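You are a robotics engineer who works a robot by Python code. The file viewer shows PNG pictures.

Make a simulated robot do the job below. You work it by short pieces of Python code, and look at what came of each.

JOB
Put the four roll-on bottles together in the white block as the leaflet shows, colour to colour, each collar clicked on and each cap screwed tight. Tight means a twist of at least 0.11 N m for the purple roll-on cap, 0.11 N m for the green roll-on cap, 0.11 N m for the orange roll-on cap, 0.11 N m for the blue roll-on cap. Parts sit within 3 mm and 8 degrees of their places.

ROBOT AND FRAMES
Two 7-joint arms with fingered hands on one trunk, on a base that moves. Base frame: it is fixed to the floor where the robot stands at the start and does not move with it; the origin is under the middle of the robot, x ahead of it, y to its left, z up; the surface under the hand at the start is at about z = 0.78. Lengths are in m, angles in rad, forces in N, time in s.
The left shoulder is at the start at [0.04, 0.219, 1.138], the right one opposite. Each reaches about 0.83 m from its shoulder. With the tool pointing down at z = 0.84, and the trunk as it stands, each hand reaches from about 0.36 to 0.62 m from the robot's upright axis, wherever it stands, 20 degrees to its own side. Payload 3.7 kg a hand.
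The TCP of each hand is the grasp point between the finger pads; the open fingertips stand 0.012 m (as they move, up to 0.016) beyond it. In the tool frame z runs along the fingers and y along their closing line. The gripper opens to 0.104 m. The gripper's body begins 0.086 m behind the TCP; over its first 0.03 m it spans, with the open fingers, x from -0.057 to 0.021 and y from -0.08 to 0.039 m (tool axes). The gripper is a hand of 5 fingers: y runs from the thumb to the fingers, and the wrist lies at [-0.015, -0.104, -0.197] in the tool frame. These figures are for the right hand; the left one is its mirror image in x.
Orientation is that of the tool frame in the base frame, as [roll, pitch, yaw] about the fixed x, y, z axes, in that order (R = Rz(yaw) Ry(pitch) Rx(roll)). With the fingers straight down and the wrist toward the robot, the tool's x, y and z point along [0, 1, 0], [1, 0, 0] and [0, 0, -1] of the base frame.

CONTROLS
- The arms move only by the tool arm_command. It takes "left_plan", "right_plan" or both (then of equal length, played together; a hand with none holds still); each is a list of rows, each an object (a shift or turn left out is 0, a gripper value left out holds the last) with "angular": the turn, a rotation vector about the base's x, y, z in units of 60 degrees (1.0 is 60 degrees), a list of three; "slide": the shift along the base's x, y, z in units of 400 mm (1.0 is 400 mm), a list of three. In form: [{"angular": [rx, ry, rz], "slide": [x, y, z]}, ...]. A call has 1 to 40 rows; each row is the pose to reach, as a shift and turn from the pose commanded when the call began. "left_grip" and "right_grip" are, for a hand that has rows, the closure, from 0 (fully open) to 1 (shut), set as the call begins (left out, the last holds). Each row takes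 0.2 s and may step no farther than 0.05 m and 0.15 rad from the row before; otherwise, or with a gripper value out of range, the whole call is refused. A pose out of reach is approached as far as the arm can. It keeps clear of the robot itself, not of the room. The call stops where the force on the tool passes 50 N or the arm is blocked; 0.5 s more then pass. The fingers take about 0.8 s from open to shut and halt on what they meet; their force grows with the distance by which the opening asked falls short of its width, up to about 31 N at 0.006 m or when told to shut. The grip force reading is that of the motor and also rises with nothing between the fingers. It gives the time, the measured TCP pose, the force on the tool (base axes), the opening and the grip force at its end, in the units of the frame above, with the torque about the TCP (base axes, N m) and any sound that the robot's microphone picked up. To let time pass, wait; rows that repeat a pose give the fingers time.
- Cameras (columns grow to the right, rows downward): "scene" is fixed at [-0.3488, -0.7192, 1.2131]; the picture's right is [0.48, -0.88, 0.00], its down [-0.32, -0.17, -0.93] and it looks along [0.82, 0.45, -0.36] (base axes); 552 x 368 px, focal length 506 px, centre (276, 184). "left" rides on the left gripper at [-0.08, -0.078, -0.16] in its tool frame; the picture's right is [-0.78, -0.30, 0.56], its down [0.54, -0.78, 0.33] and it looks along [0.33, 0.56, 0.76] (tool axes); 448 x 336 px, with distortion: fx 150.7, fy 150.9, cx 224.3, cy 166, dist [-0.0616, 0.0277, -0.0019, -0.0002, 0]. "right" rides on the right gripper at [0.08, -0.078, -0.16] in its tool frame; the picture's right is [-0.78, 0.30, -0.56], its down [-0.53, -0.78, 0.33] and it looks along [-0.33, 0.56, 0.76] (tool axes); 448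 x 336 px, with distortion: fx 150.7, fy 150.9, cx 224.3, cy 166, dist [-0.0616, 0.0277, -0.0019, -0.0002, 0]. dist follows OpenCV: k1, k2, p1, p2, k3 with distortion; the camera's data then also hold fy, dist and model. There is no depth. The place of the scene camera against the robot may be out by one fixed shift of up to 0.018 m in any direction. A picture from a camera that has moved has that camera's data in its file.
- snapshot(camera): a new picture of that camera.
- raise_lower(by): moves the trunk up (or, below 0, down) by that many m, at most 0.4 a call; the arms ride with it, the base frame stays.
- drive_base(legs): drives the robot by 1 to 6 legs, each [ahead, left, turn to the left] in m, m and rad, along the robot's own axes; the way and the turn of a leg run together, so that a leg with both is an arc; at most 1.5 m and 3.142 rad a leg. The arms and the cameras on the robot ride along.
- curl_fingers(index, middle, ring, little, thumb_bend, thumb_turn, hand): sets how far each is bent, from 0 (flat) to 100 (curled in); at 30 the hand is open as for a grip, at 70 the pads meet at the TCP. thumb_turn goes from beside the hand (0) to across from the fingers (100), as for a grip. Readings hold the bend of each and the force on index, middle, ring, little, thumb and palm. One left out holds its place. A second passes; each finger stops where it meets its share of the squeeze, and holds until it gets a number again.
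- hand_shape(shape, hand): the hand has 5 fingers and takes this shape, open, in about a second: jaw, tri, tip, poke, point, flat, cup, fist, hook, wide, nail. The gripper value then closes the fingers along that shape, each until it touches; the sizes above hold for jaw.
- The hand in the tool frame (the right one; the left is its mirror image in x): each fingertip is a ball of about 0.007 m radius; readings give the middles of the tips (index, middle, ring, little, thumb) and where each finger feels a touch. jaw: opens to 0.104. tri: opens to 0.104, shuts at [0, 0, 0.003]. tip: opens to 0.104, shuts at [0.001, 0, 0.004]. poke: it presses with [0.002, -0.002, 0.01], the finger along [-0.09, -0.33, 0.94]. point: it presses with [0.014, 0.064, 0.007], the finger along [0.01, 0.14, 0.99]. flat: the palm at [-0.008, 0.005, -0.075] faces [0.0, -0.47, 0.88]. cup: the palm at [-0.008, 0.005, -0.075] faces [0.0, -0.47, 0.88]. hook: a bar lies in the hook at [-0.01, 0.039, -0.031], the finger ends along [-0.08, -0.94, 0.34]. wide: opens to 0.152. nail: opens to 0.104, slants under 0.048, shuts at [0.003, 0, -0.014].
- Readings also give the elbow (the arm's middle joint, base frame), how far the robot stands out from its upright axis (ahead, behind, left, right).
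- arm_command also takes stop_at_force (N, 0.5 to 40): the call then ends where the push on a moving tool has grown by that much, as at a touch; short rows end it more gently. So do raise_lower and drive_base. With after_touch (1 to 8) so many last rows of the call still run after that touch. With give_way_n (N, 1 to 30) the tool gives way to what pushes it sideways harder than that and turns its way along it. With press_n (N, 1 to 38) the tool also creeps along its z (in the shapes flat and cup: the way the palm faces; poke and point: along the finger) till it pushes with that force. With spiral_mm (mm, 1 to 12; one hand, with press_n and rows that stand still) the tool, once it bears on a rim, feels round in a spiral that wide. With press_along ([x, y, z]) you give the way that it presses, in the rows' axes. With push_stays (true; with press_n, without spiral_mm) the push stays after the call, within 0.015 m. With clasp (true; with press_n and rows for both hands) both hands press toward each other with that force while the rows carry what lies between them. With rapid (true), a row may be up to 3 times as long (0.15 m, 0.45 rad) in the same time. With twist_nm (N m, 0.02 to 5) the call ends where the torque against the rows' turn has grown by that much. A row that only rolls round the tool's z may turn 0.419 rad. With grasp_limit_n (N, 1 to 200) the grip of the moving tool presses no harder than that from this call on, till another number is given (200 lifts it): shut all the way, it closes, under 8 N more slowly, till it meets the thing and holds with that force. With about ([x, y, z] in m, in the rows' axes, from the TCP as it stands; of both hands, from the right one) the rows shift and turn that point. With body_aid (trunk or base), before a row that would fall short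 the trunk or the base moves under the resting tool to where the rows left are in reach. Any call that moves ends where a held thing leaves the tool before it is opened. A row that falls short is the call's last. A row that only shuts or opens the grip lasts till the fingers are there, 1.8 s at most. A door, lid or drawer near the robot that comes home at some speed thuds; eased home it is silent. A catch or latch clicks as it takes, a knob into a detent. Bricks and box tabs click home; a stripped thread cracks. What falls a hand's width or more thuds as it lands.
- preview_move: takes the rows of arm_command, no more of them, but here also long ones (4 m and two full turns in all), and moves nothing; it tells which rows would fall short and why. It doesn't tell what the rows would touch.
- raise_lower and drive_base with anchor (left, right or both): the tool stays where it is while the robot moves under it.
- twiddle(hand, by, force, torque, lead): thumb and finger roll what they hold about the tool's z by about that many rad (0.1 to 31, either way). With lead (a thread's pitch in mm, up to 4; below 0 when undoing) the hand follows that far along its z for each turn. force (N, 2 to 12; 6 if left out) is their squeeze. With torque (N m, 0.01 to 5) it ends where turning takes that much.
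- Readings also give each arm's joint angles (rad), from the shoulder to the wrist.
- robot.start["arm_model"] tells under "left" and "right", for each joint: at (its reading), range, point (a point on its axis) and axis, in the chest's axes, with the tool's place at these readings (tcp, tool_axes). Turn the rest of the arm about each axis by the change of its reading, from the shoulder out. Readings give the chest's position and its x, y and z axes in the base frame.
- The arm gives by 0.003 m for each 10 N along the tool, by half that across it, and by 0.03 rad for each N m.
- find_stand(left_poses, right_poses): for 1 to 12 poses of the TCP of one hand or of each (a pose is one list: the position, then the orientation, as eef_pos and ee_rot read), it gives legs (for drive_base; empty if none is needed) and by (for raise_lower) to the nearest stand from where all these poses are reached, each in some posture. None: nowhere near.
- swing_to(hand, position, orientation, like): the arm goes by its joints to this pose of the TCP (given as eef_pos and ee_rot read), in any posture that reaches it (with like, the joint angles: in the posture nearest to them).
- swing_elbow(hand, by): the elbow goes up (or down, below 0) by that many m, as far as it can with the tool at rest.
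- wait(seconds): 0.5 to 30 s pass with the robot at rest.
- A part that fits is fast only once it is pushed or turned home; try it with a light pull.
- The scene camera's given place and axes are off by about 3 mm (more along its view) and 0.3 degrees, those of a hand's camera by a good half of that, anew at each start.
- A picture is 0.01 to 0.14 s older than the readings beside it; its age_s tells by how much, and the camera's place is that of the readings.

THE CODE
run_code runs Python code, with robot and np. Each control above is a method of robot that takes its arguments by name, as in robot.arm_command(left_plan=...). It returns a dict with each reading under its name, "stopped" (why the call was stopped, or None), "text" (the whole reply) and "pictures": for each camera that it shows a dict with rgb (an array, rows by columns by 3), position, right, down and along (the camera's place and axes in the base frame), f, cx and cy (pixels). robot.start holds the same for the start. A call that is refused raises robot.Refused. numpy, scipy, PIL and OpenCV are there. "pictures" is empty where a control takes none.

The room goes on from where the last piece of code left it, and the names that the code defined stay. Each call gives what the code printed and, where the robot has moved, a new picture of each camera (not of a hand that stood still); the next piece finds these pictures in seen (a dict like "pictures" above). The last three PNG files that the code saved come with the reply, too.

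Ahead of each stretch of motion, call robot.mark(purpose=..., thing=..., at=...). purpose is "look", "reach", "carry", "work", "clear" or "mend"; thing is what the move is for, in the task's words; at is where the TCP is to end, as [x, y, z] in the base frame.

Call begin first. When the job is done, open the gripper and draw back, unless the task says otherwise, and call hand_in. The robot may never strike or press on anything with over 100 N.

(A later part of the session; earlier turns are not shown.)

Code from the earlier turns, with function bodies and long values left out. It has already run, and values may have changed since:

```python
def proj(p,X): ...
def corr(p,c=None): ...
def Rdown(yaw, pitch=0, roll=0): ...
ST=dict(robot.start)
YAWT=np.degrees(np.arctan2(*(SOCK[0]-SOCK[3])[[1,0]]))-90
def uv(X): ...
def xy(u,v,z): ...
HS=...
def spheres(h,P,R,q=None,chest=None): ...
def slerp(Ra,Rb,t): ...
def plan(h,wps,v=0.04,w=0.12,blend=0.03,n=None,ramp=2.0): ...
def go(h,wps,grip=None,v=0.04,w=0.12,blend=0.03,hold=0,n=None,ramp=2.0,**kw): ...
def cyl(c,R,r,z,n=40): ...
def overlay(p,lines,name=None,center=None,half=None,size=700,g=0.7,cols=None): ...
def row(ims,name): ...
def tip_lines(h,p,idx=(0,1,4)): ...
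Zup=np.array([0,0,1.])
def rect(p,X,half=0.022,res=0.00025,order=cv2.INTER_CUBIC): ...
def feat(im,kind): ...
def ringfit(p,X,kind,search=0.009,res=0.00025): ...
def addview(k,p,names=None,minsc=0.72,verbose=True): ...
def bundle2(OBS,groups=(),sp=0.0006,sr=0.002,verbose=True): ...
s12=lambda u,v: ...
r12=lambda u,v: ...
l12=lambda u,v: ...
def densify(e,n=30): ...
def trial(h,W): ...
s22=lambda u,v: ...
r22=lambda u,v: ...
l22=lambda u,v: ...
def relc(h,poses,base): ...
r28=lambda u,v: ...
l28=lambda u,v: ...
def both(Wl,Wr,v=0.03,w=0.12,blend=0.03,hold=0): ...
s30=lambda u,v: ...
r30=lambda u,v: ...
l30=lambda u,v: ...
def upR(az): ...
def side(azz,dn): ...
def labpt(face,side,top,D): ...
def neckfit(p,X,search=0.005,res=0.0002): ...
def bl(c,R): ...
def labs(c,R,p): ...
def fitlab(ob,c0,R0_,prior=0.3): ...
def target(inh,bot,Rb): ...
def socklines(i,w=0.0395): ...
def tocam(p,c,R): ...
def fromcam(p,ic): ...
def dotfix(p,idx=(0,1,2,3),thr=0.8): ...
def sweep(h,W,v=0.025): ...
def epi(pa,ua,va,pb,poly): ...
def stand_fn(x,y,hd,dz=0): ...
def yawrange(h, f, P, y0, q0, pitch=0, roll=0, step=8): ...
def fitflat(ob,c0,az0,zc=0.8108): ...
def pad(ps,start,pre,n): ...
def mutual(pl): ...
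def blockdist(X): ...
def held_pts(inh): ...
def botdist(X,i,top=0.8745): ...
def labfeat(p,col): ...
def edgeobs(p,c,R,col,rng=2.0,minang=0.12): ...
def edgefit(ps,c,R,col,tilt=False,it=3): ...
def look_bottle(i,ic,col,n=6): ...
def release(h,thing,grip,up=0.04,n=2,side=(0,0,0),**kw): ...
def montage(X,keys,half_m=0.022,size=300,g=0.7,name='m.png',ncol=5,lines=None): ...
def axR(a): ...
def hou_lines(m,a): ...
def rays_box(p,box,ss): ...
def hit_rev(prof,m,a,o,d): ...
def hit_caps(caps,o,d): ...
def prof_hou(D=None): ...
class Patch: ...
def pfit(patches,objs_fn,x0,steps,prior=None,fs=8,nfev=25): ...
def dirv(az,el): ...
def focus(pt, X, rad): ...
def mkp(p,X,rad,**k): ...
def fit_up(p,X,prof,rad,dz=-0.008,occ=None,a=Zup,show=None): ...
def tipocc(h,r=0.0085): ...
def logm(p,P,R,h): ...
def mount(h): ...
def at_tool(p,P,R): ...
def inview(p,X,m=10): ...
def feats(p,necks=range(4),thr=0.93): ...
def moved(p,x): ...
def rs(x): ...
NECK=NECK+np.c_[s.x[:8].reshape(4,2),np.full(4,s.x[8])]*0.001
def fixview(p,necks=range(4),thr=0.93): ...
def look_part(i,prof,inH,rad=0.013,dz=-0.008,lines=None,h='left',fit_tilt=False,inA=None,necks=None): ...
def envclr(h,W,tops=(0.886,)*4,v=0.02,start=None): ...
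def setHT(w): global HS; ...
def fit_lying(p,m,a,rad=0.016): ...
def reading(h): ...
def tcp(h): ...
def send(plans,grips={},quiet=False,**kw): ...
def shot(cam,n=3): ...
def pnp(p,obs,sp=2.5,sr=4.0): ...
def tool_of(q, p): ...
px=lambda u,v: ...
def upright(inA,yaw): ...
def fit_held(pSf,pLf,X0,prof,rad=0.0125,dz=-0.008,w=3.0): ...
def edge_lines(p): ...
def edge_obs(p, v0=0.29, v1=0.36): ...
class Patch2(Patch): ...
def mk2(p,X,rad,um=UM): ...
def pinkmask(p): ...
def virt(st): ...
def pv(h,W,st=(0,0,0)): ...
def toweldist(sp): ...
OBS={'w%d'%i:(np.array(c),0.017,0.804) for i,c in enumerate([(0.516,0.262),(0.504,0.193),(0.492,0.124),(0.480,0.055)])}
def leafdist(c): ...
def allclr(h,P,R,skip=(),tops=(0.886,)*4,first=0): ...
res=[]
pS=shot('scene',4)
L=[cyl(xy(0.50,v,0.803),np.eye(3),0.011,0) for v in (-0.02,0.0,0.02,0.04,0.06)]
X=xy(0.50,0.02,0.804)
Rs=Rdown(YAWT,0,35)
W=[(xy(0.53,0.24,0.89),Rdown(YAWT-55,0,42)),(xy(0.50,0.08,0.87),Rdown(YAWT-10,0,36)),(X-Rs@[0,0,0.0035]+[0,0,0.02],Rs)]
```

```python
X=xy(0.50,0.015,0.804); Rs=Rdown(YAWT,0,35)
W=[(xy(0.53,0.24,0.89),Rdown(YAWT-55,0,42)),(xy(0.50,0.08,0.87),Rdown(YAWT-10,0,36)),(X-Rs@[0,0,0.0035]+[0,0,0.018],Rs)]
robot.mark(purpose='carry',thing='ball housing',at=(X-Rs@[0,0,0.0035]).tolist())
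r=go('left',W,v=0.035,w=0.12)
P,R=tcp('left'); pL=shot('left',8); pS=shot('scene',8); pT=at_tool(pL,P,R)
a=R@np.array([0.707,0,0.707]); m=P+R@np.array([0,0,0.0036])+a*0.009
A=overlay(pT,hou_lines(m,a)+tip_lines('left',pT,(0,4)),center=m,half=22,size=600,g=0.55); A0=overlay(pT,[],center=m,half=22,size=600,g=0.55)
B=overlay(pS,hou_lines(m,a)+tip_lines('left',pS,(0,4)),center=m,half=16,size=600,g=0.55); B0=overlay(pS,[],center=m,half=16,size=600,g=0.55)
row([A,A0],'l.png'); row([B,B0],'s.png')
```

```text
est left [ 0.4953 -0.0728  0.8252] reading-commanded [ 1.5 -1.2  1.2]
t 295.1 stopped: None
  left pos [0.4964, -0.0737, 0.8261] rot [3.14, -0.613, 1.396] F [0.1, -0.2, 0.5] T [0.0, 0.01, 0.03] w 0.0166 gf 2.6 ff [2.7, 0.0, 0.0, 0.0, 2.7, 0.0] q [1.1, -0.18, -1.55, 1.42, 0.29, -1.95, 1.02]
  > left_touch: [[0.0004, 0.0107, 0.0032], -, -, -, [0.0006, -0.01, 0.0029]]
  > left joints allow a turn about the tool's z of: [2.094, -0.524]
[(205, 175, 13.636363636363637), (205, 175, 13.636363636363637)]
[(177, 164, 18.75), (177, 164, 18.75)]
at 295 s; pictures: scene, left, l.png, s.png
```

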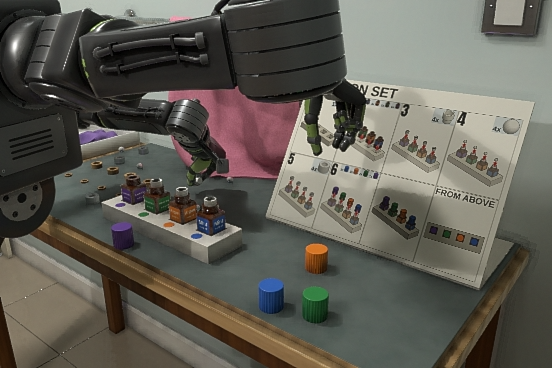

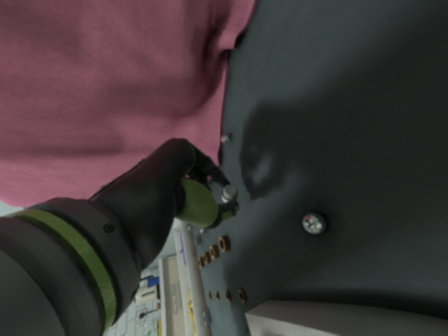

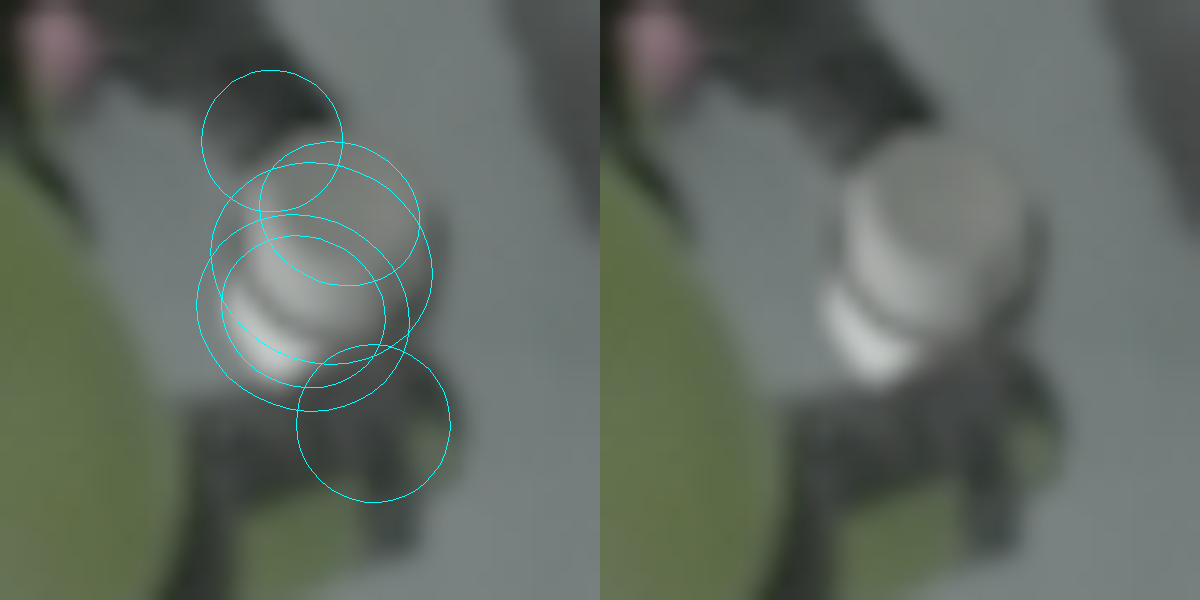

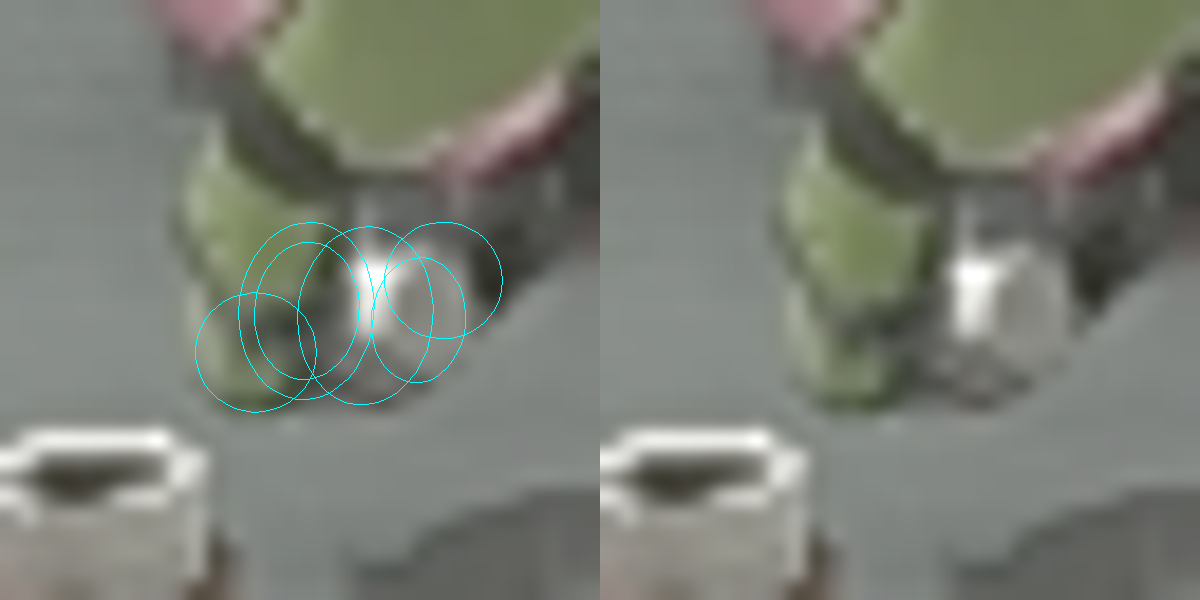

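```python
P,R=tcp('left'); Pd=P.copy(); Pd[2]=0.8046-(R@[0,0,0.0033])[2]
r=go('left',[(Pd,R)],v=0.005,ramp=1.0,stop_at_force=2.0)
P,R=tcp('left'); c=P+R@[0,0,0.0035]
R2=Rdown(YAWT,0,-38); c2=xy(uv(c)[0],uv(c)[1]+0.005+0.012,0.8035+0.019)
robot.mark(purpose='reach',thing='ball housing (regrip from its mouth side)',at=(c2-R2@[0,0,0.0035]).tolist())
R1=Rdown(YAWT,0,27); W=[(c+[0,0,0.012]-R1@[0,0,0.0035],R1),(c2-R2@[0,0,0.0035],R2)]
ps=[(P,R)]*3+plan('left',W,v=0.02,w=0.12,blend=0.01)
print(len(ps),min(allclr('left',*p) for p in ps))
r=send({'left':ps},{'left':0.64})
P,R=tcp('left'); pL=shot('left',8); pS=shot('scene',8); pT=at_tool(pL,P,R)
a=dirv(YAWT+90,18.5); m=xy(uv(c)[0],uv(c)[1]+0.006,0.8042)
A=overlay(pT,hou_lines(m,a)+tip_lines('left',pT,(0,4)),center=m,half=26,size=600,g=0.55); A0=overlay(pT,[],center=m,half=26,size=600,g=0.55)
B=overlay(pS,hou_lines(m,a)+tip_lines('left',pS,(0,4)),center=m,half=18,size=600,g=0.55); B0=overlay(pS,[],center=m,half=18,size=600,g=0.55)
row([A,A0],'l.png'); row([B,B0],'s.png')
```

```text
est left [ 0.4952 -0.073   0.8073] reading-commanded [-0.7 -0.7 -0. ]
t 296.5 stopped: None
  left pos [0.4946, -0.0735, 0.8073] rot [3.138, -0.613, 1.396] F [-0.7, -0.3, 1.7] T [0.0, 0.0, -0.02] w 0.0164 gf 3.0 ff [2.7, 0.0, 0.2, 0.0, 3.1, 0.0] q [1.07, -0.18, -1.57, 1.39, 0.27, -1.92, 1.04]
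  > left_touch: [[0.0, 0.0094, 0.0036], -, -, -, [0.0007, -0.0105, 0.0029]]
  > left joints allow a turn about the tool's z of: [2.094, -0.524]
16 (0.0302, 'b2', 14)
  est left [ 0.4986 -0.0523  0.8251] reading-commanded [-0.8 -0.5 -0.5]
t 301.0 stopped: None
  left pos [0.498, -0.0526, 0.8248] rot [-3.14, 0.658, 1.402] F [-0.3, -1.2, 0.6] T [-0.01, 0.01, -0.01] w 0.0364 gf 0.1 ff [0.1, 0.0, 0.1, 0.0, 0.0, 0.1] q [0.71, 0.49, -1.08, 1.89, 0.59, -0.92, 1.26]
  > left joints allow a turn about the tool's z of: [0.524, -2.269]
[(208, 172, 11.538461538461538), (208, 172, 11.538461538461538)]
[(176, 169, 16.666666666666668), (176, 169, 16.666666666666668)]
at 301 s; pictures: scene, left, l.png, s.png
```

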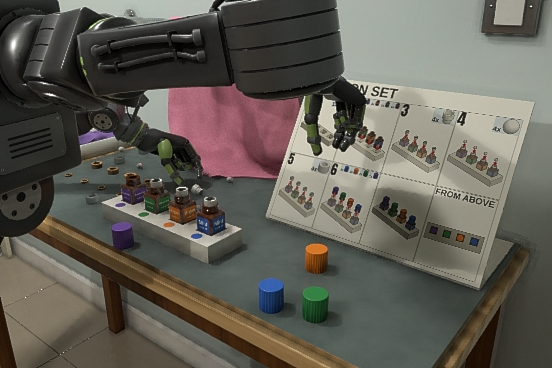

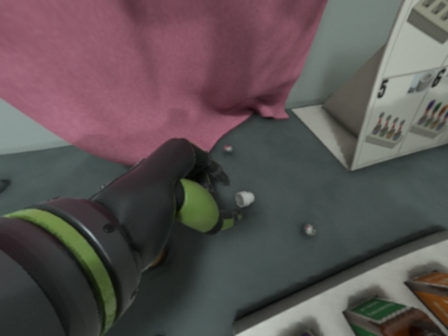

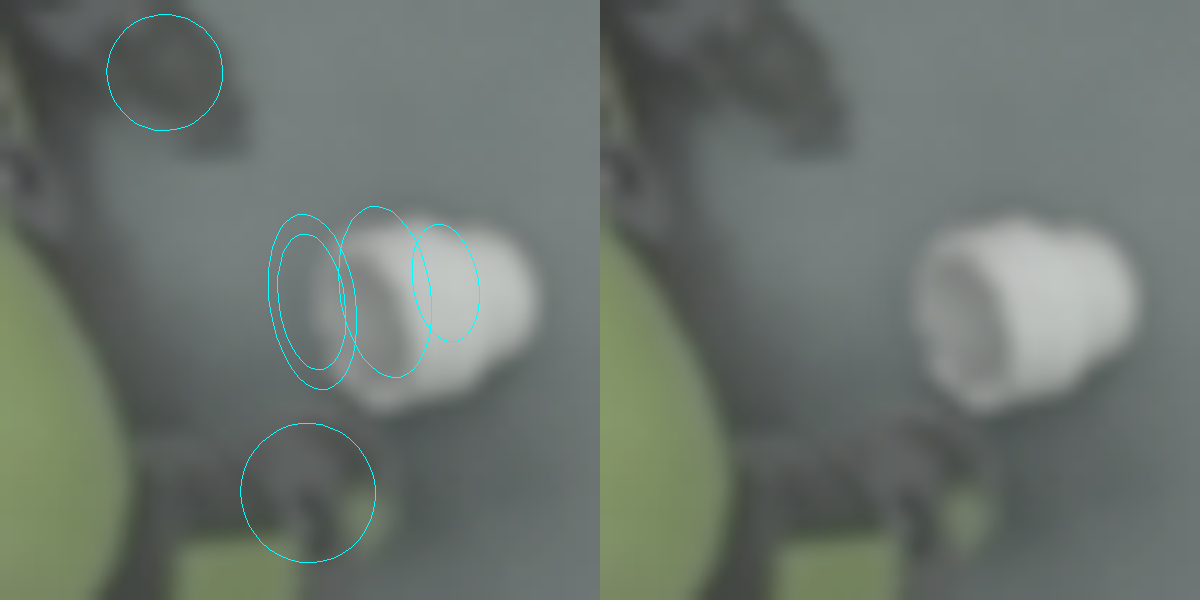

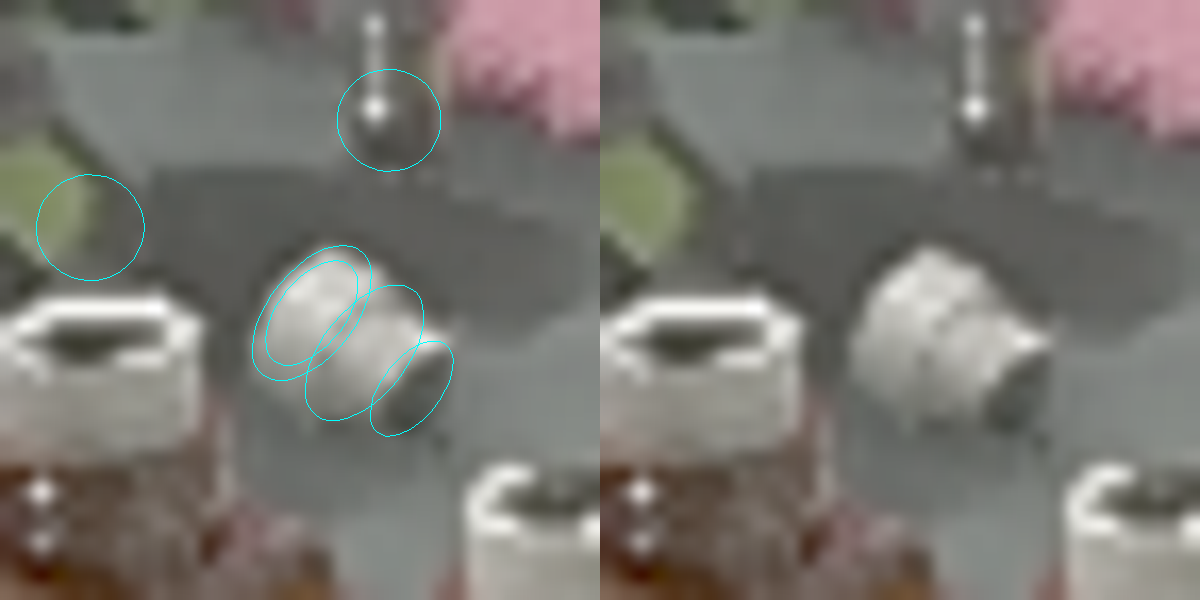

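```python
m1=m+xy(-0.004,-0.006,0)-xy(0,0,0)
for az0 in (YAWT+90,YAWT+100):
    mL,aL,az,e=fit_lying(pT,m1,dirv(az0,18.5)); print('left',uv(mL).round(4),round(az-YAWT,1),e)
ptL=fit_up.pt
pSf=fixview(pS,[0,1,2,3],0.9)
mS,aS,azS,e=fit_lying(pSf,mL,aL,rad=0.014); print('scene',uv(mS).round(4),round(azS-YAWT,1),e); ptS=fit_up.pt
A=overlay(pT,hou_lines(mL,aL)+tip_lines('left',pT,(0,4)),center=m,half=26,size=600,g=0.55)
B=overlay(pSf,hou_lines(mL,aL)+tip_lines('left',pS,(0,4)),center=m,half=18,size=600,g=0.55)
row([A,B],'l.png'); row([ptL.show(300,0.55),ptS.show(300)],'s.png')
print(ST['left_fingertips'], uv(tcp('left')[0]))
```

```text
left [0.4961 0.0149 0.8042] 93.6 2.643450229327067
left [0.4959 0.0149 0.8042] 94.5 2.5943980060031895
fixview scene [('d', 0), ('d', 1), ('d', 2), ('d', 3), ('n', 0)] [-0.   0.1 -0.1 -0.1  0.1  0.2] [ 0.1 -0.  -0.1  0.   0.1  0.  -0.  -0.  -0.   0. ]
scene [0.4963 0.0193 0.8042] 102.2 8.725751903283687
[(208, 172, 11.538461538461538), (176, 169, 16.666666666666668)]
[None, None]
[[0.0006, 0.0263, 0.0038], [0.0084, -0.0037, -0.0483], [0.0252, -0.0069, -0.0554], [0.0371, -0.0075, -0.0621], [0.0009, -0.0271, 0.0032]] [0.50017648 0.03353898 0.82512063]
at 301 s; pictures: l.png, s.png
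```

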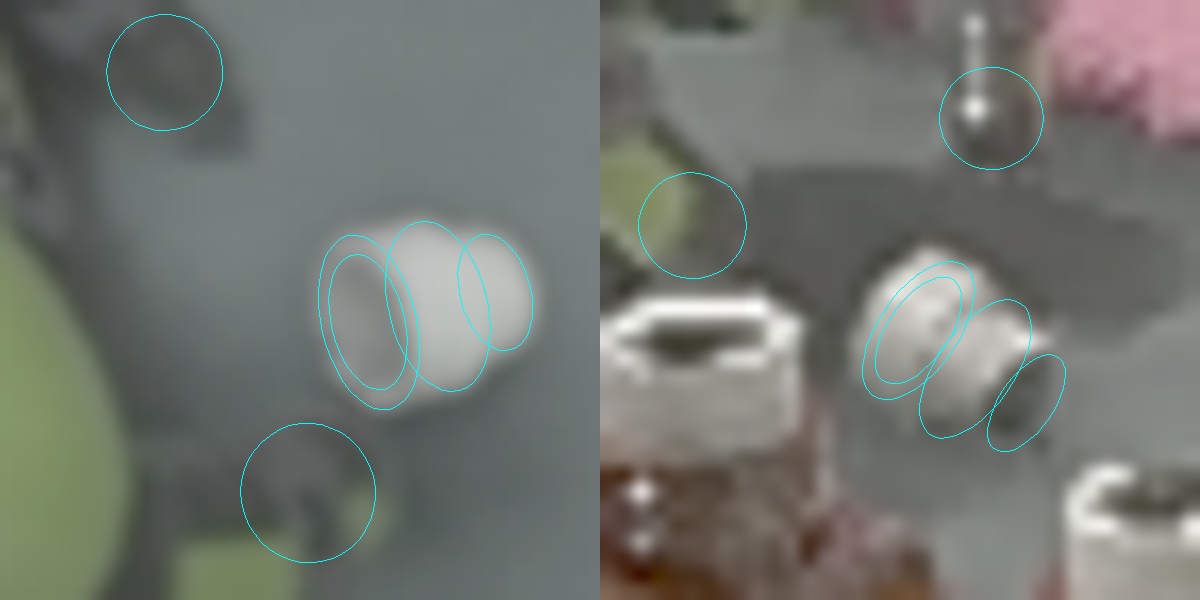

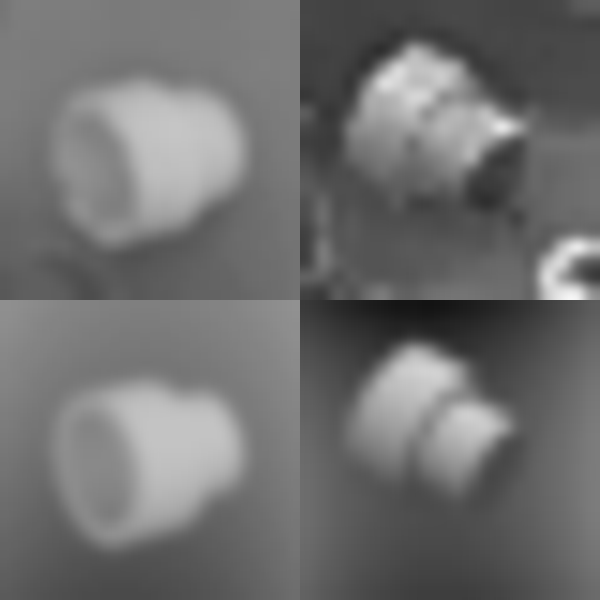

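```python
aH=dirv(YAWT+96,18.5); mH=mL.copy(); Rg=Rdown(YAWT+6,0,-38); cg=mH-aH*0.0042+[0,0,0.0003]; Pg=cg-Rg@[0.0003,0,0.0035]
robot.mark(purpose='reach',thing='ball housing',at=Pg.tolist())
r=go('left',[(Pg+[0,0,0.010]+xy(0,0.003,0)-xy(0,0,0),Rg),(Pg,Rg)],v=0.007,ramp=1.0,blend=0.005,stop_at_force=3)
P,R=tcp('left'); pL=shot('left',8); pS=shot('scene',8); pT=at_tool(pL,P,R)
mL2,aL2,az,e=fit_lying(pT,mH,aH,rad=0.013); print('left',uv(mL2).round(4),round(az-YAWT,1),e,'in tool',(R.T@(mL2-aL2*0.0042-P)*1000).round(1))
A=overlay(pT,hou_lines(mH,aH)+tip_lines('left',pT,(0,4)),center=mH,half=26,size=600,g=0.55)
B=overlay(pS,hou_lines(mH,aH)+tip_lines('left',pS,(0,4)),center=mH,half=18,size=600,g=0.55)
row([A,B],'l.png')
```

```text
est left [ 0.4904 -0.0718  0.806 ] reading-commanded [-2.   0.5 -0.4]
t 302.7 stopped: None
  left pos [0.489, -0.0715, 0.8057] rot [-3.137, 0.661, 1.508] F [1.0, -0.3, -0.6] T [0.0, 0.02, 0.01] w 0.0364 gf 0.1 ff [0.0, 0.1, 0.0, 0.1, 0.0, 0.1] q [0.62, 0.41, -1.08, 1.9, 0.37, -0.99, 1.4]
  > left joints allow a turn about the tool's z of: [5.934, -2.094]
left [0.4958 0.0151 0.8042] 94.0 2.764203433941977 in tool [0.5 0.4 3.5]
[(199, 168, 11.538461538461538), (176, 170, 16.666666666666668)]
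at 303 s; pictures: scene, left, l.png
```

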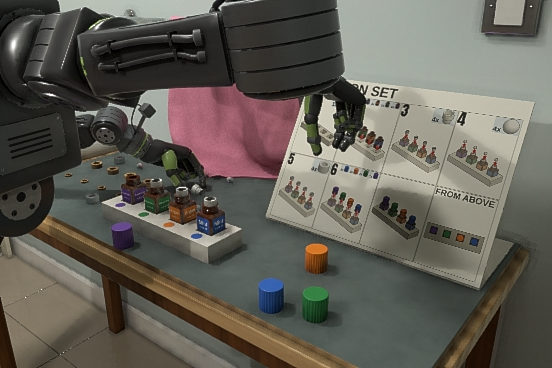

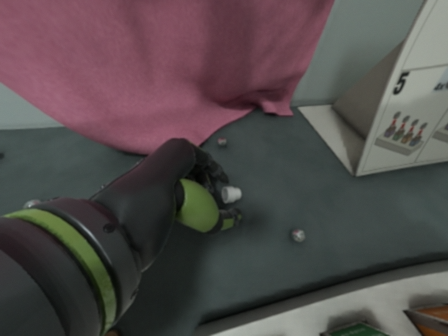

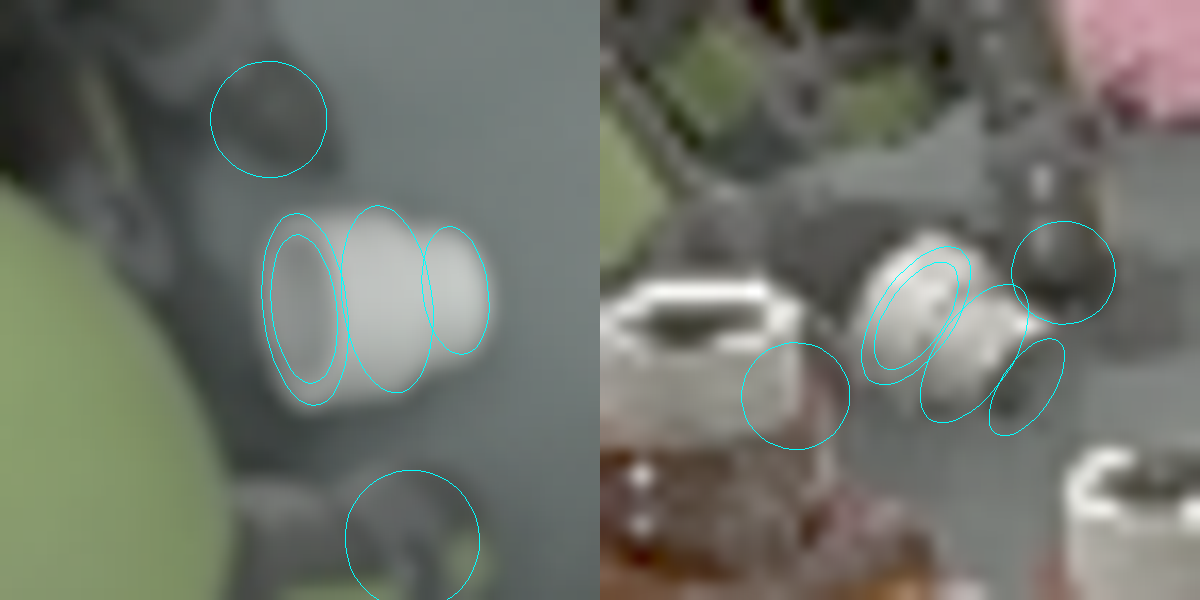

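```python
P,R=tcp('left')
r=send({'left':[(P,R)]*6},{'left':1.0},grasp_limit_n=7)
P,R=tcp('left'); pL=shot('left',8); pT=at_tool(pL,P,R)
mL2,aL2,az,e=fit_lying(pT,mH,aH,rad=0.012); print('left',uv(mL2).round(4),round(az-YAWT,1),e,'in tool',(R.T@(mL2-aL2*0.0042-P)*1000).round(1))
overlay(pT,hou_lines(mL2,aL2)+tip_lines('left',pT,(0,4)),'l.png',center=mH,half=26,size=600,g=0.55)
inH=R.T@(mL2-P); inA=R.T@aL2; print(inH,inA)
Ru=upright(inA,-55); Pu=NECK[0]+[0,0,0.0198+0.006]-Ru@inH
W=[(P+[0,0,0.035],R),(xy(0.44,0.035,0.915),slerp(R,Ru,0.55)),(Pu+[0.008,0,0.012],Ru),(Pu,Ru)]
setHT(0.02); trial('left',W); print(min(allclr('left',*p) for p in plan('left',W,v=0.02)))
```

```text
est left [ 0.4904 -0.0718  0.806 ] reading-commanded [-1.3  0.3  0.1]
t 305.0 stopped: None
  left pos [0.4891, -0.0715, 0.8061] rot [-3.137, 0.661, 1.508] F [-0.05, -0.04, 0.08] T [0.02, -0.01, 0.01] w 0.0145 gf 6.8 ff [7.3, 0.1, 0.1, 0.0, 7.4, 0.0] q [0.62, 0.41, -1.08, 1.9, 0.37, -0.99, 1.4]
  > left_touch: [[-0.0016, 0.0076, 0.0042], -, -, -, [-0.0003, -0.0114, 0.0029]]
  > left joints allow a turn about the tool's z of: [5.934, -2.094]
left [0.4944 0.0153 0.8042] 92.7 4.6490640143599204 in tool [ 0.8 -1.   3.4]
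[ 0.00309088 -0.00078438 -0.00013632] [ 0.5512326   0.0551379  -0.83252774]
16 every row is in reach | q [ 1.18  0.11 -1.68  2.42  0.29 -1.97  0.86] 0.0002 0.014 ('table', 0)
(0.0012, 'b0', 3)
at 305 s; pictures: scene, left, l.png
```

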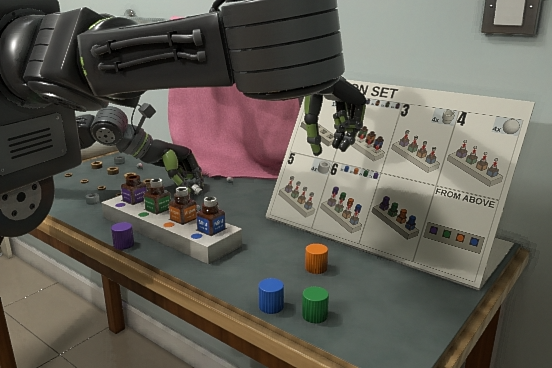

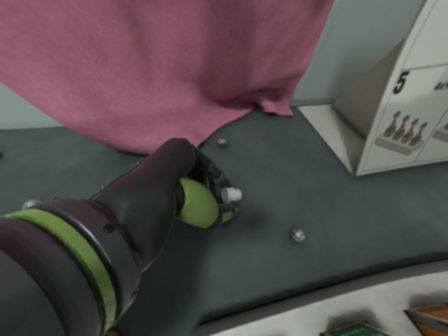

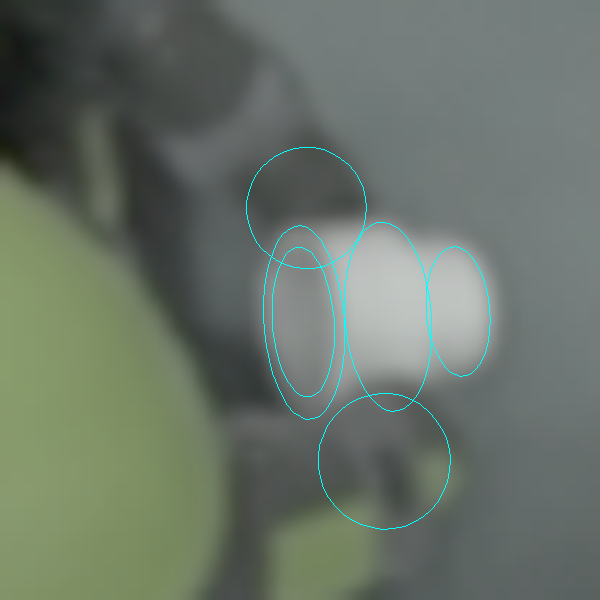

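```python
robot.mark(purpose='carry',thing='ball housing',at=(Pu-[0,0,0.015]).tolist())
r=go('left',W,v=0.03,w=0.12)
P,R=tcp('left')
X3,X=look_part(0,prof_hou(),inH,inA=inA,necks=[])
pSf,pLf=look_part.v
Xh,ah=fit_held(pSf,pLf,X3,prof_hou(),w=1.0); print('held',((Xh-NECK[0])*1000).round(1),np.degrees(ah[:2]).round(1))
```

```text
est left [ 0.3419 -0.0363  0.8985] reading-commanded [-0.3  1.1  0.9]
t 308.8 stopped: None
  left pos [0.3417, -0.0355, 0.8991] rot [3.072, -0.581, 0.636] F [0.2, 0.0, 0.5] T [0.0, -0.01, 0.04] w 0.0145 gf 7.0 ff [7.4, 0.1, 0.0, 0.0, 7.3, 0.0] q [1.18, 0.11, -1.68, 2.44, 0.29, -1.98, 0.86]
  > left_touch: [[-0.0001, 0.0075, 0.0039], -, -, -, [0.0003, -0.0121, 0.0028]]
  > left joints allow a turn about the tool's z of: [3.142, 0.0]
fixview scene [('d', 0), ('d', 1), ('d', 2), ('d', 3)] [-0.   0.1 -0.1  0.1  0.2  0.1] [ 0.  0.  0. -0. -0.  0. -0.  0.]
fixview left [('d', 0), ('d', 2), ('d', 3)] [ 0.1  1.   1.5 -0.4 -0.5  1. ] [ 0.1  0.1 -0.2  0.  -0.  -0.1]
pred [ 0.1  1.5 27.7] left [-1.5  1.3 27.7] scene shift [ 1.  -0.2] tri [-0.1  1.5 27.3] err 0.4 res 7.9 11.0
[(114, 154, 19.444444444444443), (209, 168, 13.461538461538462)]
[(114, 154, 14.444444444444445), (209, 168, 10.0), None, None]
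held [-0.6  1.7 27.5] [0.6 1.8]
at 309 s; pictures: scene, left, s.png, l.png
```

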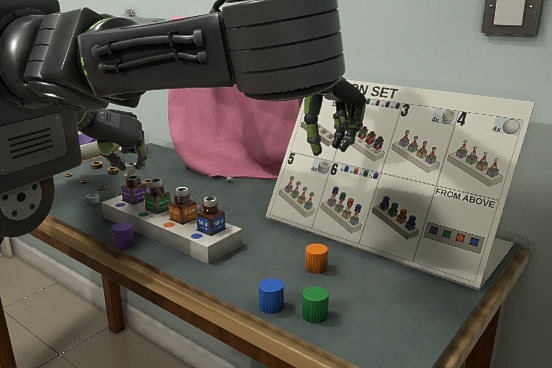

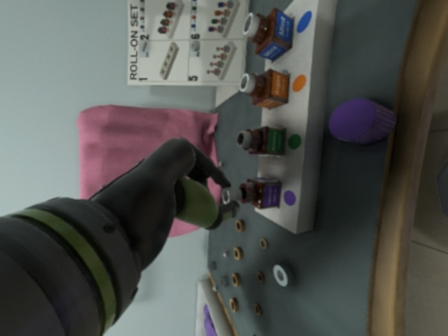

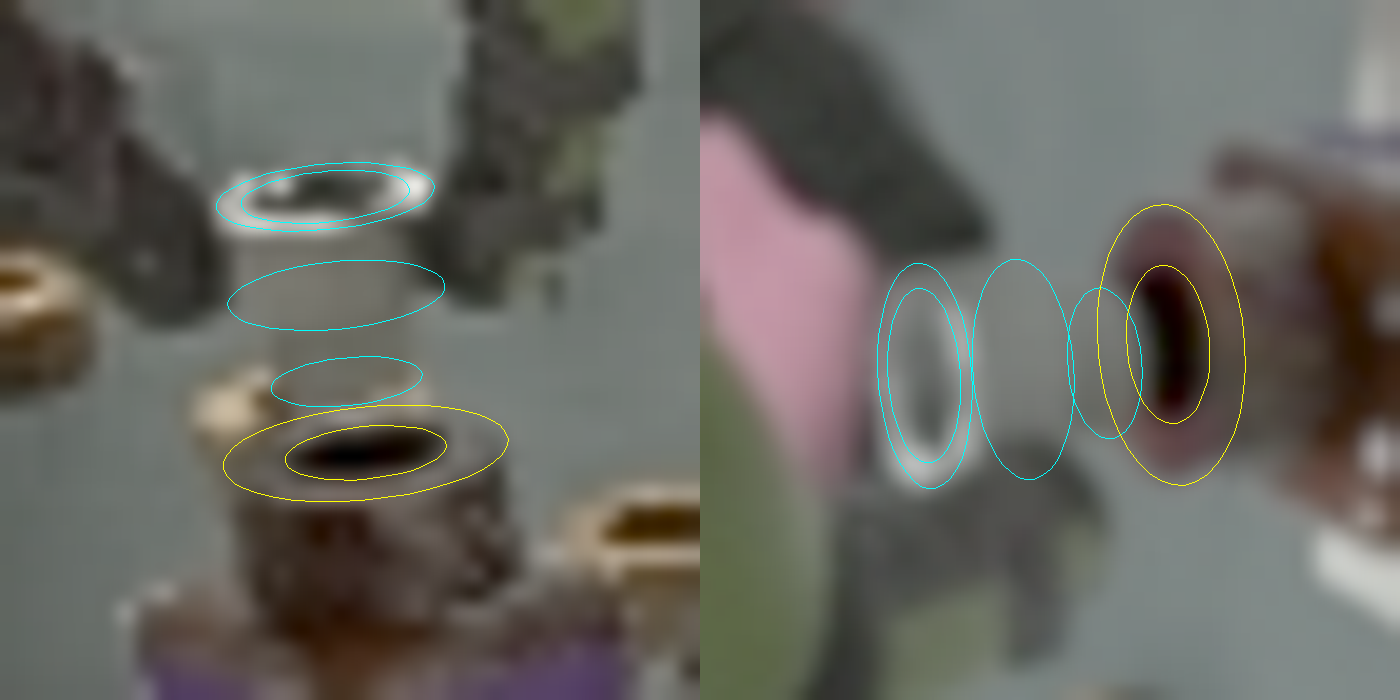

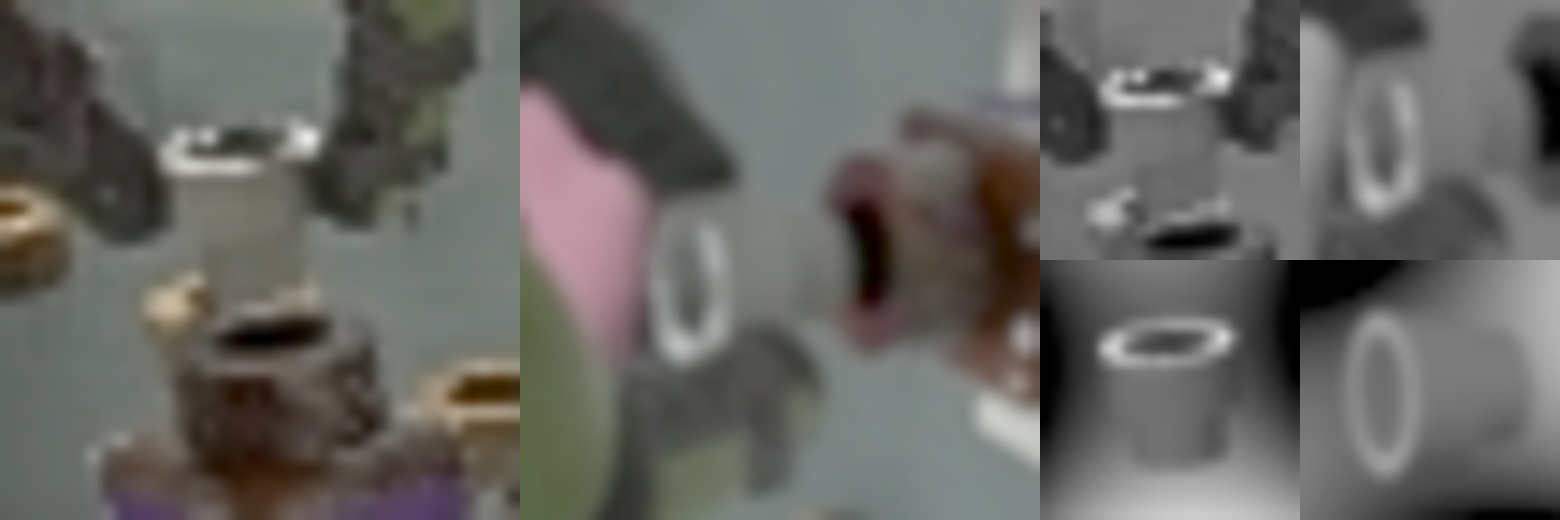

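```python
P,R=tcp('left'); d=np.array([0.0005,-0.0012,0])
W=[(P+d+[0,0,-0.004],R),(P+d+[0,0,-0.0185],R)]; print(pv('left',W))
r=go('left',W,v=0.004,ramp=1.0,blend=0.002,stop_at_force=2.5)
print((tcp('left')[0]-P)*1000)
inH2=R.T@(X3-P)
X3b,X=look_part(0,prof_hou(),inH2,inA=inA,necks=[])
```

```text
every row is in reach
  est left [ 0.3426 -0.0374  0.8834] reading-commanded [1.  0.5 0.1]
t 310.8 stopped: stopped in row 6 (left hand): the force on the tool changed by as much as was asked; the commanded pose now lies on the row's line, as far along as the tool got
  left pos [0.3434, -0.037, 0.8834] rot [3.074, -0.581, 0.634] F [0.1, 1.6, 2.3] T [0.02, 0.01, 0.0] w 0.0144 gf 6.7 ff [7.0, 0.0, 0.0, 0.1, 8.6, 0.0] q [1.17, 0.11, -1.74, 2.41, 0.26, -1.94, 0.89]
  > left_touch: [[-0.0004, 0.0082, 0.0041], -, -, -, [0.0003, -0.0126, 0.0039]]
  > left joints allow a turn about the tool's z of: [3.142, -0.175]
  > stopped in row 6 (left hand): the force on the tool changed by as much as was asked; the commanded pose now lies on the row's line, as far along as the tool got
[  0.70464312  -1.10139779 -15.10336667]
fixview scene [('d', 0), ('d', 1), ('d', 2), ('d', 3)] [-0.1  0.1 -0.   0.   0.2  0.1] [ 0.1  0.  -0.  -0.  -0.  -0.  -0.   0. ]
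fixview left [('d', 0), ('d', 2), ('d', 3)] [ 0.2  0.1  0.9 -1.3 -0.4  1.1] [ 0.1  0.  -0.1 -0.  -0.1 -0. ]
pred [ 0.9  0.5 13.1] left [-2.6 -1.5 13.1] scene shift [1.3 0.8] tri [-0.5 -1.2 11.9] err 0.5 res 8.2 11.8
[(114, 154, 19.444444444444443), (199, 170, 13.461538461538462)]
[(114, 154, 14.444444444444445), (199, 170, 10.0), None, None]
at 311 s; pictures: scene, left, s.png, l.png
```

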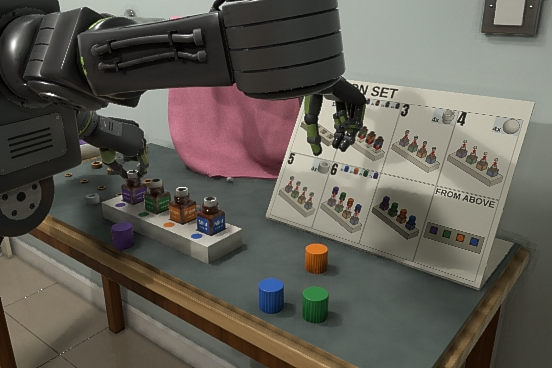

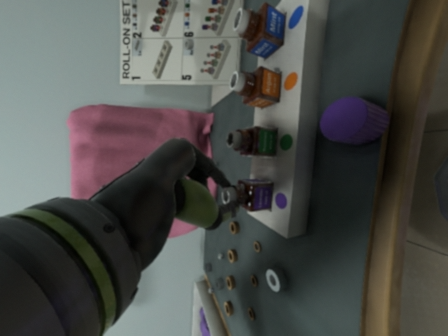

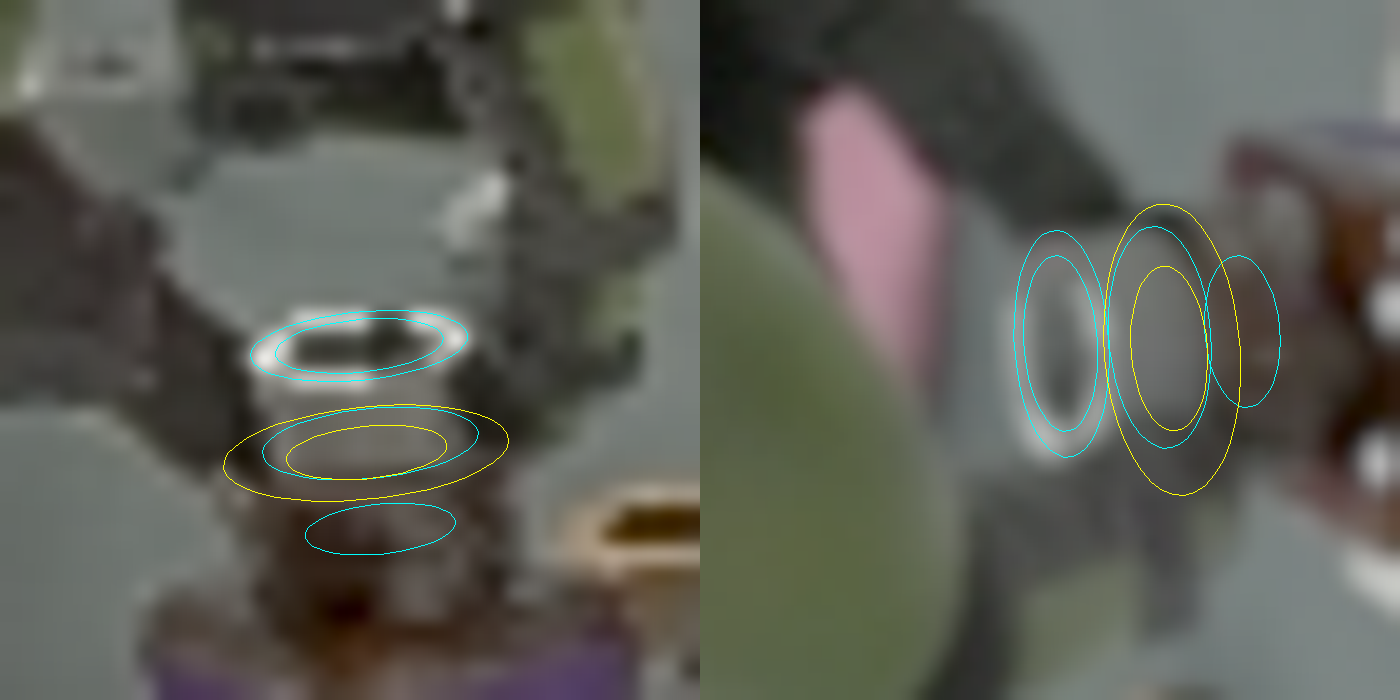

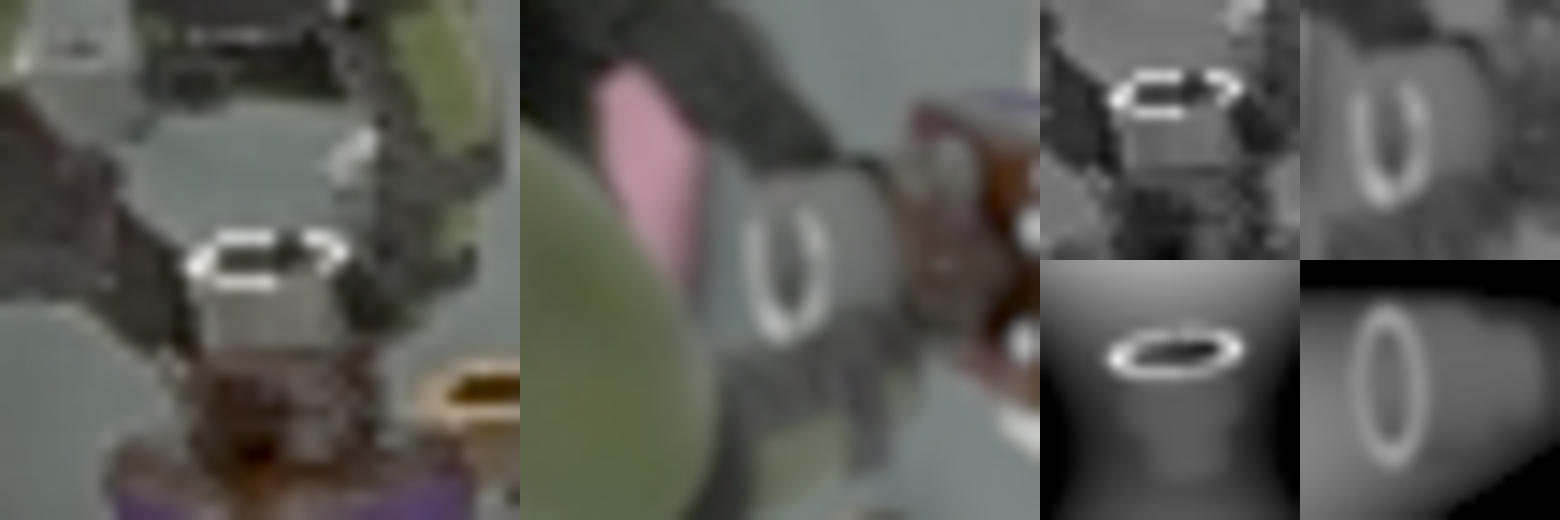

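```python
setHT(0.034)
def tipP(c,R): return np.array(c)-R@[0,0,0.0036]
for nm in 'DCBA':
    c=np.array([*OBS[nm][0],0.8012]); out=[]
    for yaw in (-10,-30,-55,-80,-100):
        for ro in (-20,0,20):
            for pit in (0,15):
                R=Rdown(yaw,pit,ro); w=allclr('left',tipP(c,R),R,skip=(nm,)); out.append((w,yaw,pit,ro))
    out.sort(key=lambda x:-x[0][0]); print(nm)
    for w,yaw,pit,ro in out[:12]:
        R=Rdown(yaw,pit,ro); print('   ',w,yaw,pit,ro,pv('left',[(tipP(c,R)+[0,0,0.1],R),(tipP(c,R),R)])[:70])
for i in range(4):
    for yaw,ro in ((-55,0),(-55,20),(-80,10)):
        R=Rdown(yaw,0,ro); c=NECK[i]+[0,0,0.0105+0.007]; print(i,yaw,ro,allclr('left',tipP(c,R),R,skip=('b%d'%i,),tops=(0.892,)*4),pv('left',[(tipP(c,R)+[0,0,0.05],R),(tipP(c,R),R)])[:70])
```

```text
D
    (0.042, 'block', 3) -100 15 -20 every row is in reach
    (0.0407, 'towel', 13) -100 0 -20 every row is in reach
    (0.0358, 'block', 5) -80 0 -20 every row is in reach
    (0.0357, 'block', 4) -100 0 0 every row is in reach
    (0.0317, 'block', 5) -80 15 -20 every row is in reach
    (0.029, 'block', 6) -80 0 0 every row is in reach
    (0.0256, 'b0', 14) -100 15 0 every row is in reach
    (0.0223, 'block', 5) -55 0 -20 every row is in reach
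    (0.0206, 'b0', 10) -80 15 0 every row is in reach
    (0.0124, 'block', 5) -30 0 -20 every row is in reach
    (0.0115, 'b1', 10) -55 0 0 every row is in reach
    (0.009, 'b1', 11) -100 0 20 every row is in reach
C
    (-0.0234, 'towel', 9) -10 15 0 every row is in reach
    (-0.0234, 'towel', 9) -30 15 20 every row is in reach
    (-0.0236, 'towel', 8) -10 15 20 every row is in reach
    (-0.0238, 'towel', 9) -100 15 20 every row is in reach
    (-0.0239, 'towel', 9) -55 15 20 every row is in reach
    (-0.024, 'towel', 8) -10 0 -20 every row is in reach
    (-0.024, 'towel', 9) -10 15 -20 every row is in reach
    (-0.024, 'towel', 8) -10 0 0 every row is in reach
    (-0.024, 'towel', 8) -10 0 20 every row is in reach
    (-0.024, 'towel', 8) -30 15 -20 every row is in reach
    (-0.024, 'towel', 9) -30 15 0 every row is in reach
    (-0.024, 'towel', 8) -30 0 20 every row is in reach
B
    (0.0267, 'col2', 5) -100 0 20 every row is in reach
    (0.0221, 'w1', 5) -80 15 0 every row is in reach
    (0.0204, 'w1', 5) -10 0 20 every row is in reach
    (0.0201, 'w1', 5) -80 0 20 every row is in reach
    (0.0195, 'col2', 6) -100 15 0 every row is in reach
    (0.0193, 'w1', 5) -80 15 20 every row is in reach
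    (0.0186, 'col2', 6) -100 15 20 every row is in reach
    (0.0182, 'w1', 5) -55 0 -20 every row is in reach
    (0.0179, 'towel', 9) -80 0 -20 every row is in reach
    (0.0177, 'towel', 9) -100 15 -20 every row is in reach
    (0.0173, 'col2', 6) -80 15 -20 every row is in reach
    (0.017, 'w1', 5) -10 0 0 every row is in reach
A
    (0.0359, 'col1', 0) -10 15 -20 every row is in reach
    (0.0336, 'col1', 0) -10 0 -20 every row is in reach
    (0.0336, 'col1', 0) -10 15 0 every row is in reach
    (0.0322, 'col1', 1) -10 0 0 every row is in reach
    (0.0281, 'col1', 0) -30 15 -20 every row is in reach
    (0.0266, 'col1', 1) -10 15 20 every row is in reach
    (0.0262, 'col1', 0) -30 15 0 every row is in reach
    (0.0258, 'col1', 0) -30 0 -20 every row is in reach
    (0.0256, 'col1', 0) -100 15 20 left hand would fall short: row 2 (row 2: the arm is stretched; short 
    (0.025, 'col1', 4) -10 0 20 every row is in reach
    (0.0239, 'col1', 0) -100 15 0 left hand would fall short: row 1, 2 (row 1: the arm is stretched; sho
    (0.023, 'col1', 1) -100 0 20 every row is in reach
0 -55 0 (0.0257, 'b1', 1) every row is in reach
0 -55 20 (0.0208, 'b1', 1) every row is in reach
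0 -80 10 (0.0182, 'b1', 1) every row is in reach
1 -55 0 (0.025, 'b0', 5) every row is in reach
1 -55 20 (0.0213, 'b2', 1) every row is in reach
1 -80 10 (0.0187, 'b2', 1) every row is in reach
2 -55 0 (0.0248, 'b1', 5) every row is in reach
2 -55 20 (0.0215, 'b3', 1) every row is in reach
2 -80 10 (0.0187, 'b1', 5) every row is in reach
3 -55 0 (0.0249, 'b2', 5) every row is in reach
3 -55 20 (0.0289, 'b2', 5) left hand would fall short: row 1, 2 (row 1: joint 2 at its end (1 is 
3 -80 10 (0.0189, 'b2', 5) every row is in reach
at 311 s; pictures: scene
```

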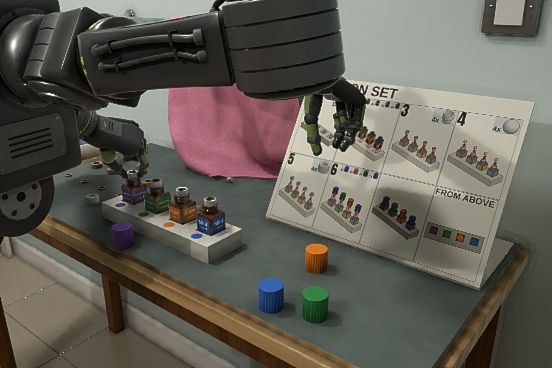

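```python
r=release('left','ball housing',0.66,up=0.022,n=2)
def ballfit(p,X,r=0.008,show=None,wlo=0.35):
    # circle fit on radial edges, in a patch seen square on
    pc=corr(p); g=p['rgb'].astype(float); from scipy.ndimage import map_coordinates, gaussian_filter
    def score(X,rr):
        d=X-np.array(pc['position']); d/=np.linalg.norm(d); e1=np.cross(d,Zup); e1/=np.linalg.norm(e1); e2=np.cross(d,e1)
        t=np.linspace(0,2*np.pi,48,endpoint=False); U=np.outer(np.cos(t),e1)+np.outer(np.sin(t),e2)
        s=0
        a=proj(pc,X+U*(rr-0.0008)); b=proj(pc,X+U*(rr+0.0008))
        D=np.stack([map_coordinates(g[...,k],[a[:,1],a[:,0]],order=1)-map_coordinates(g[...,k],[b[:,1],b[:,0]],order=1) for k in range(3)],1)
        return np.sqrt(np.linalg.norm(D,axis=1)).mean()
    best=None; X=np.array(X,float)
    for step,n in ((0.001,8),(0.00025,5)):
        c=X.copy() if best is None else best[1]
        for i in range(-n,n+1):
            for j in range(-n,n+1):
                Y=c+[i*step,j*step,0]; s=score(Y,r)
                if best is None or s>best[0]: best=(s,Y)
    return best[1],best[0]
Rg=Rdown(-85,0,0); c=np.array([*OBS['D'][0],0.8012]); P,R=tcp('left')
W=[(P+[0.03,-0.02,0.012],slerp(R,Rg,0.35)),(tipP(c,Rg)+[0,0.0,0.075],Rg),(tipP(c,Rg)+[0,0,0.022],Rg)]
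print(min(allclr('left',*p,skip=('D',)) for p in plan('left',W,v=0.02))); trial('left',W)
```

```text
est left [ 0.3428 -0.0381  0.9046] reading-commanded [ 0.8 -2.4 -2.5]
t 313.6 stopped: None
  left pos [0.3434, -0.0398, 0.9029] rot [3.071, -0.579, 0.635] F [0.1, 0.2, -0.4] T [-0.02, 0.03, 0.01] w 0.034 gf 0.0 ff [0.1, 0.1, 0.1, 0.1, 0.0, 0.0] q [1.19, 0.1, -1.67, 2.42, 0.31, -1.98, 0.86]
  > left joints allow a turn about the tool's z of: [3.142, 0.0]
(0.0086, 'b0', 3)
10 every row is in reach | q [ 1.1   0.21 -1.41  1.73  1.15 -1.04 -0.04] 0.0001 0.024 ('table', 0)
at 314 s; pictures: scene, left
```

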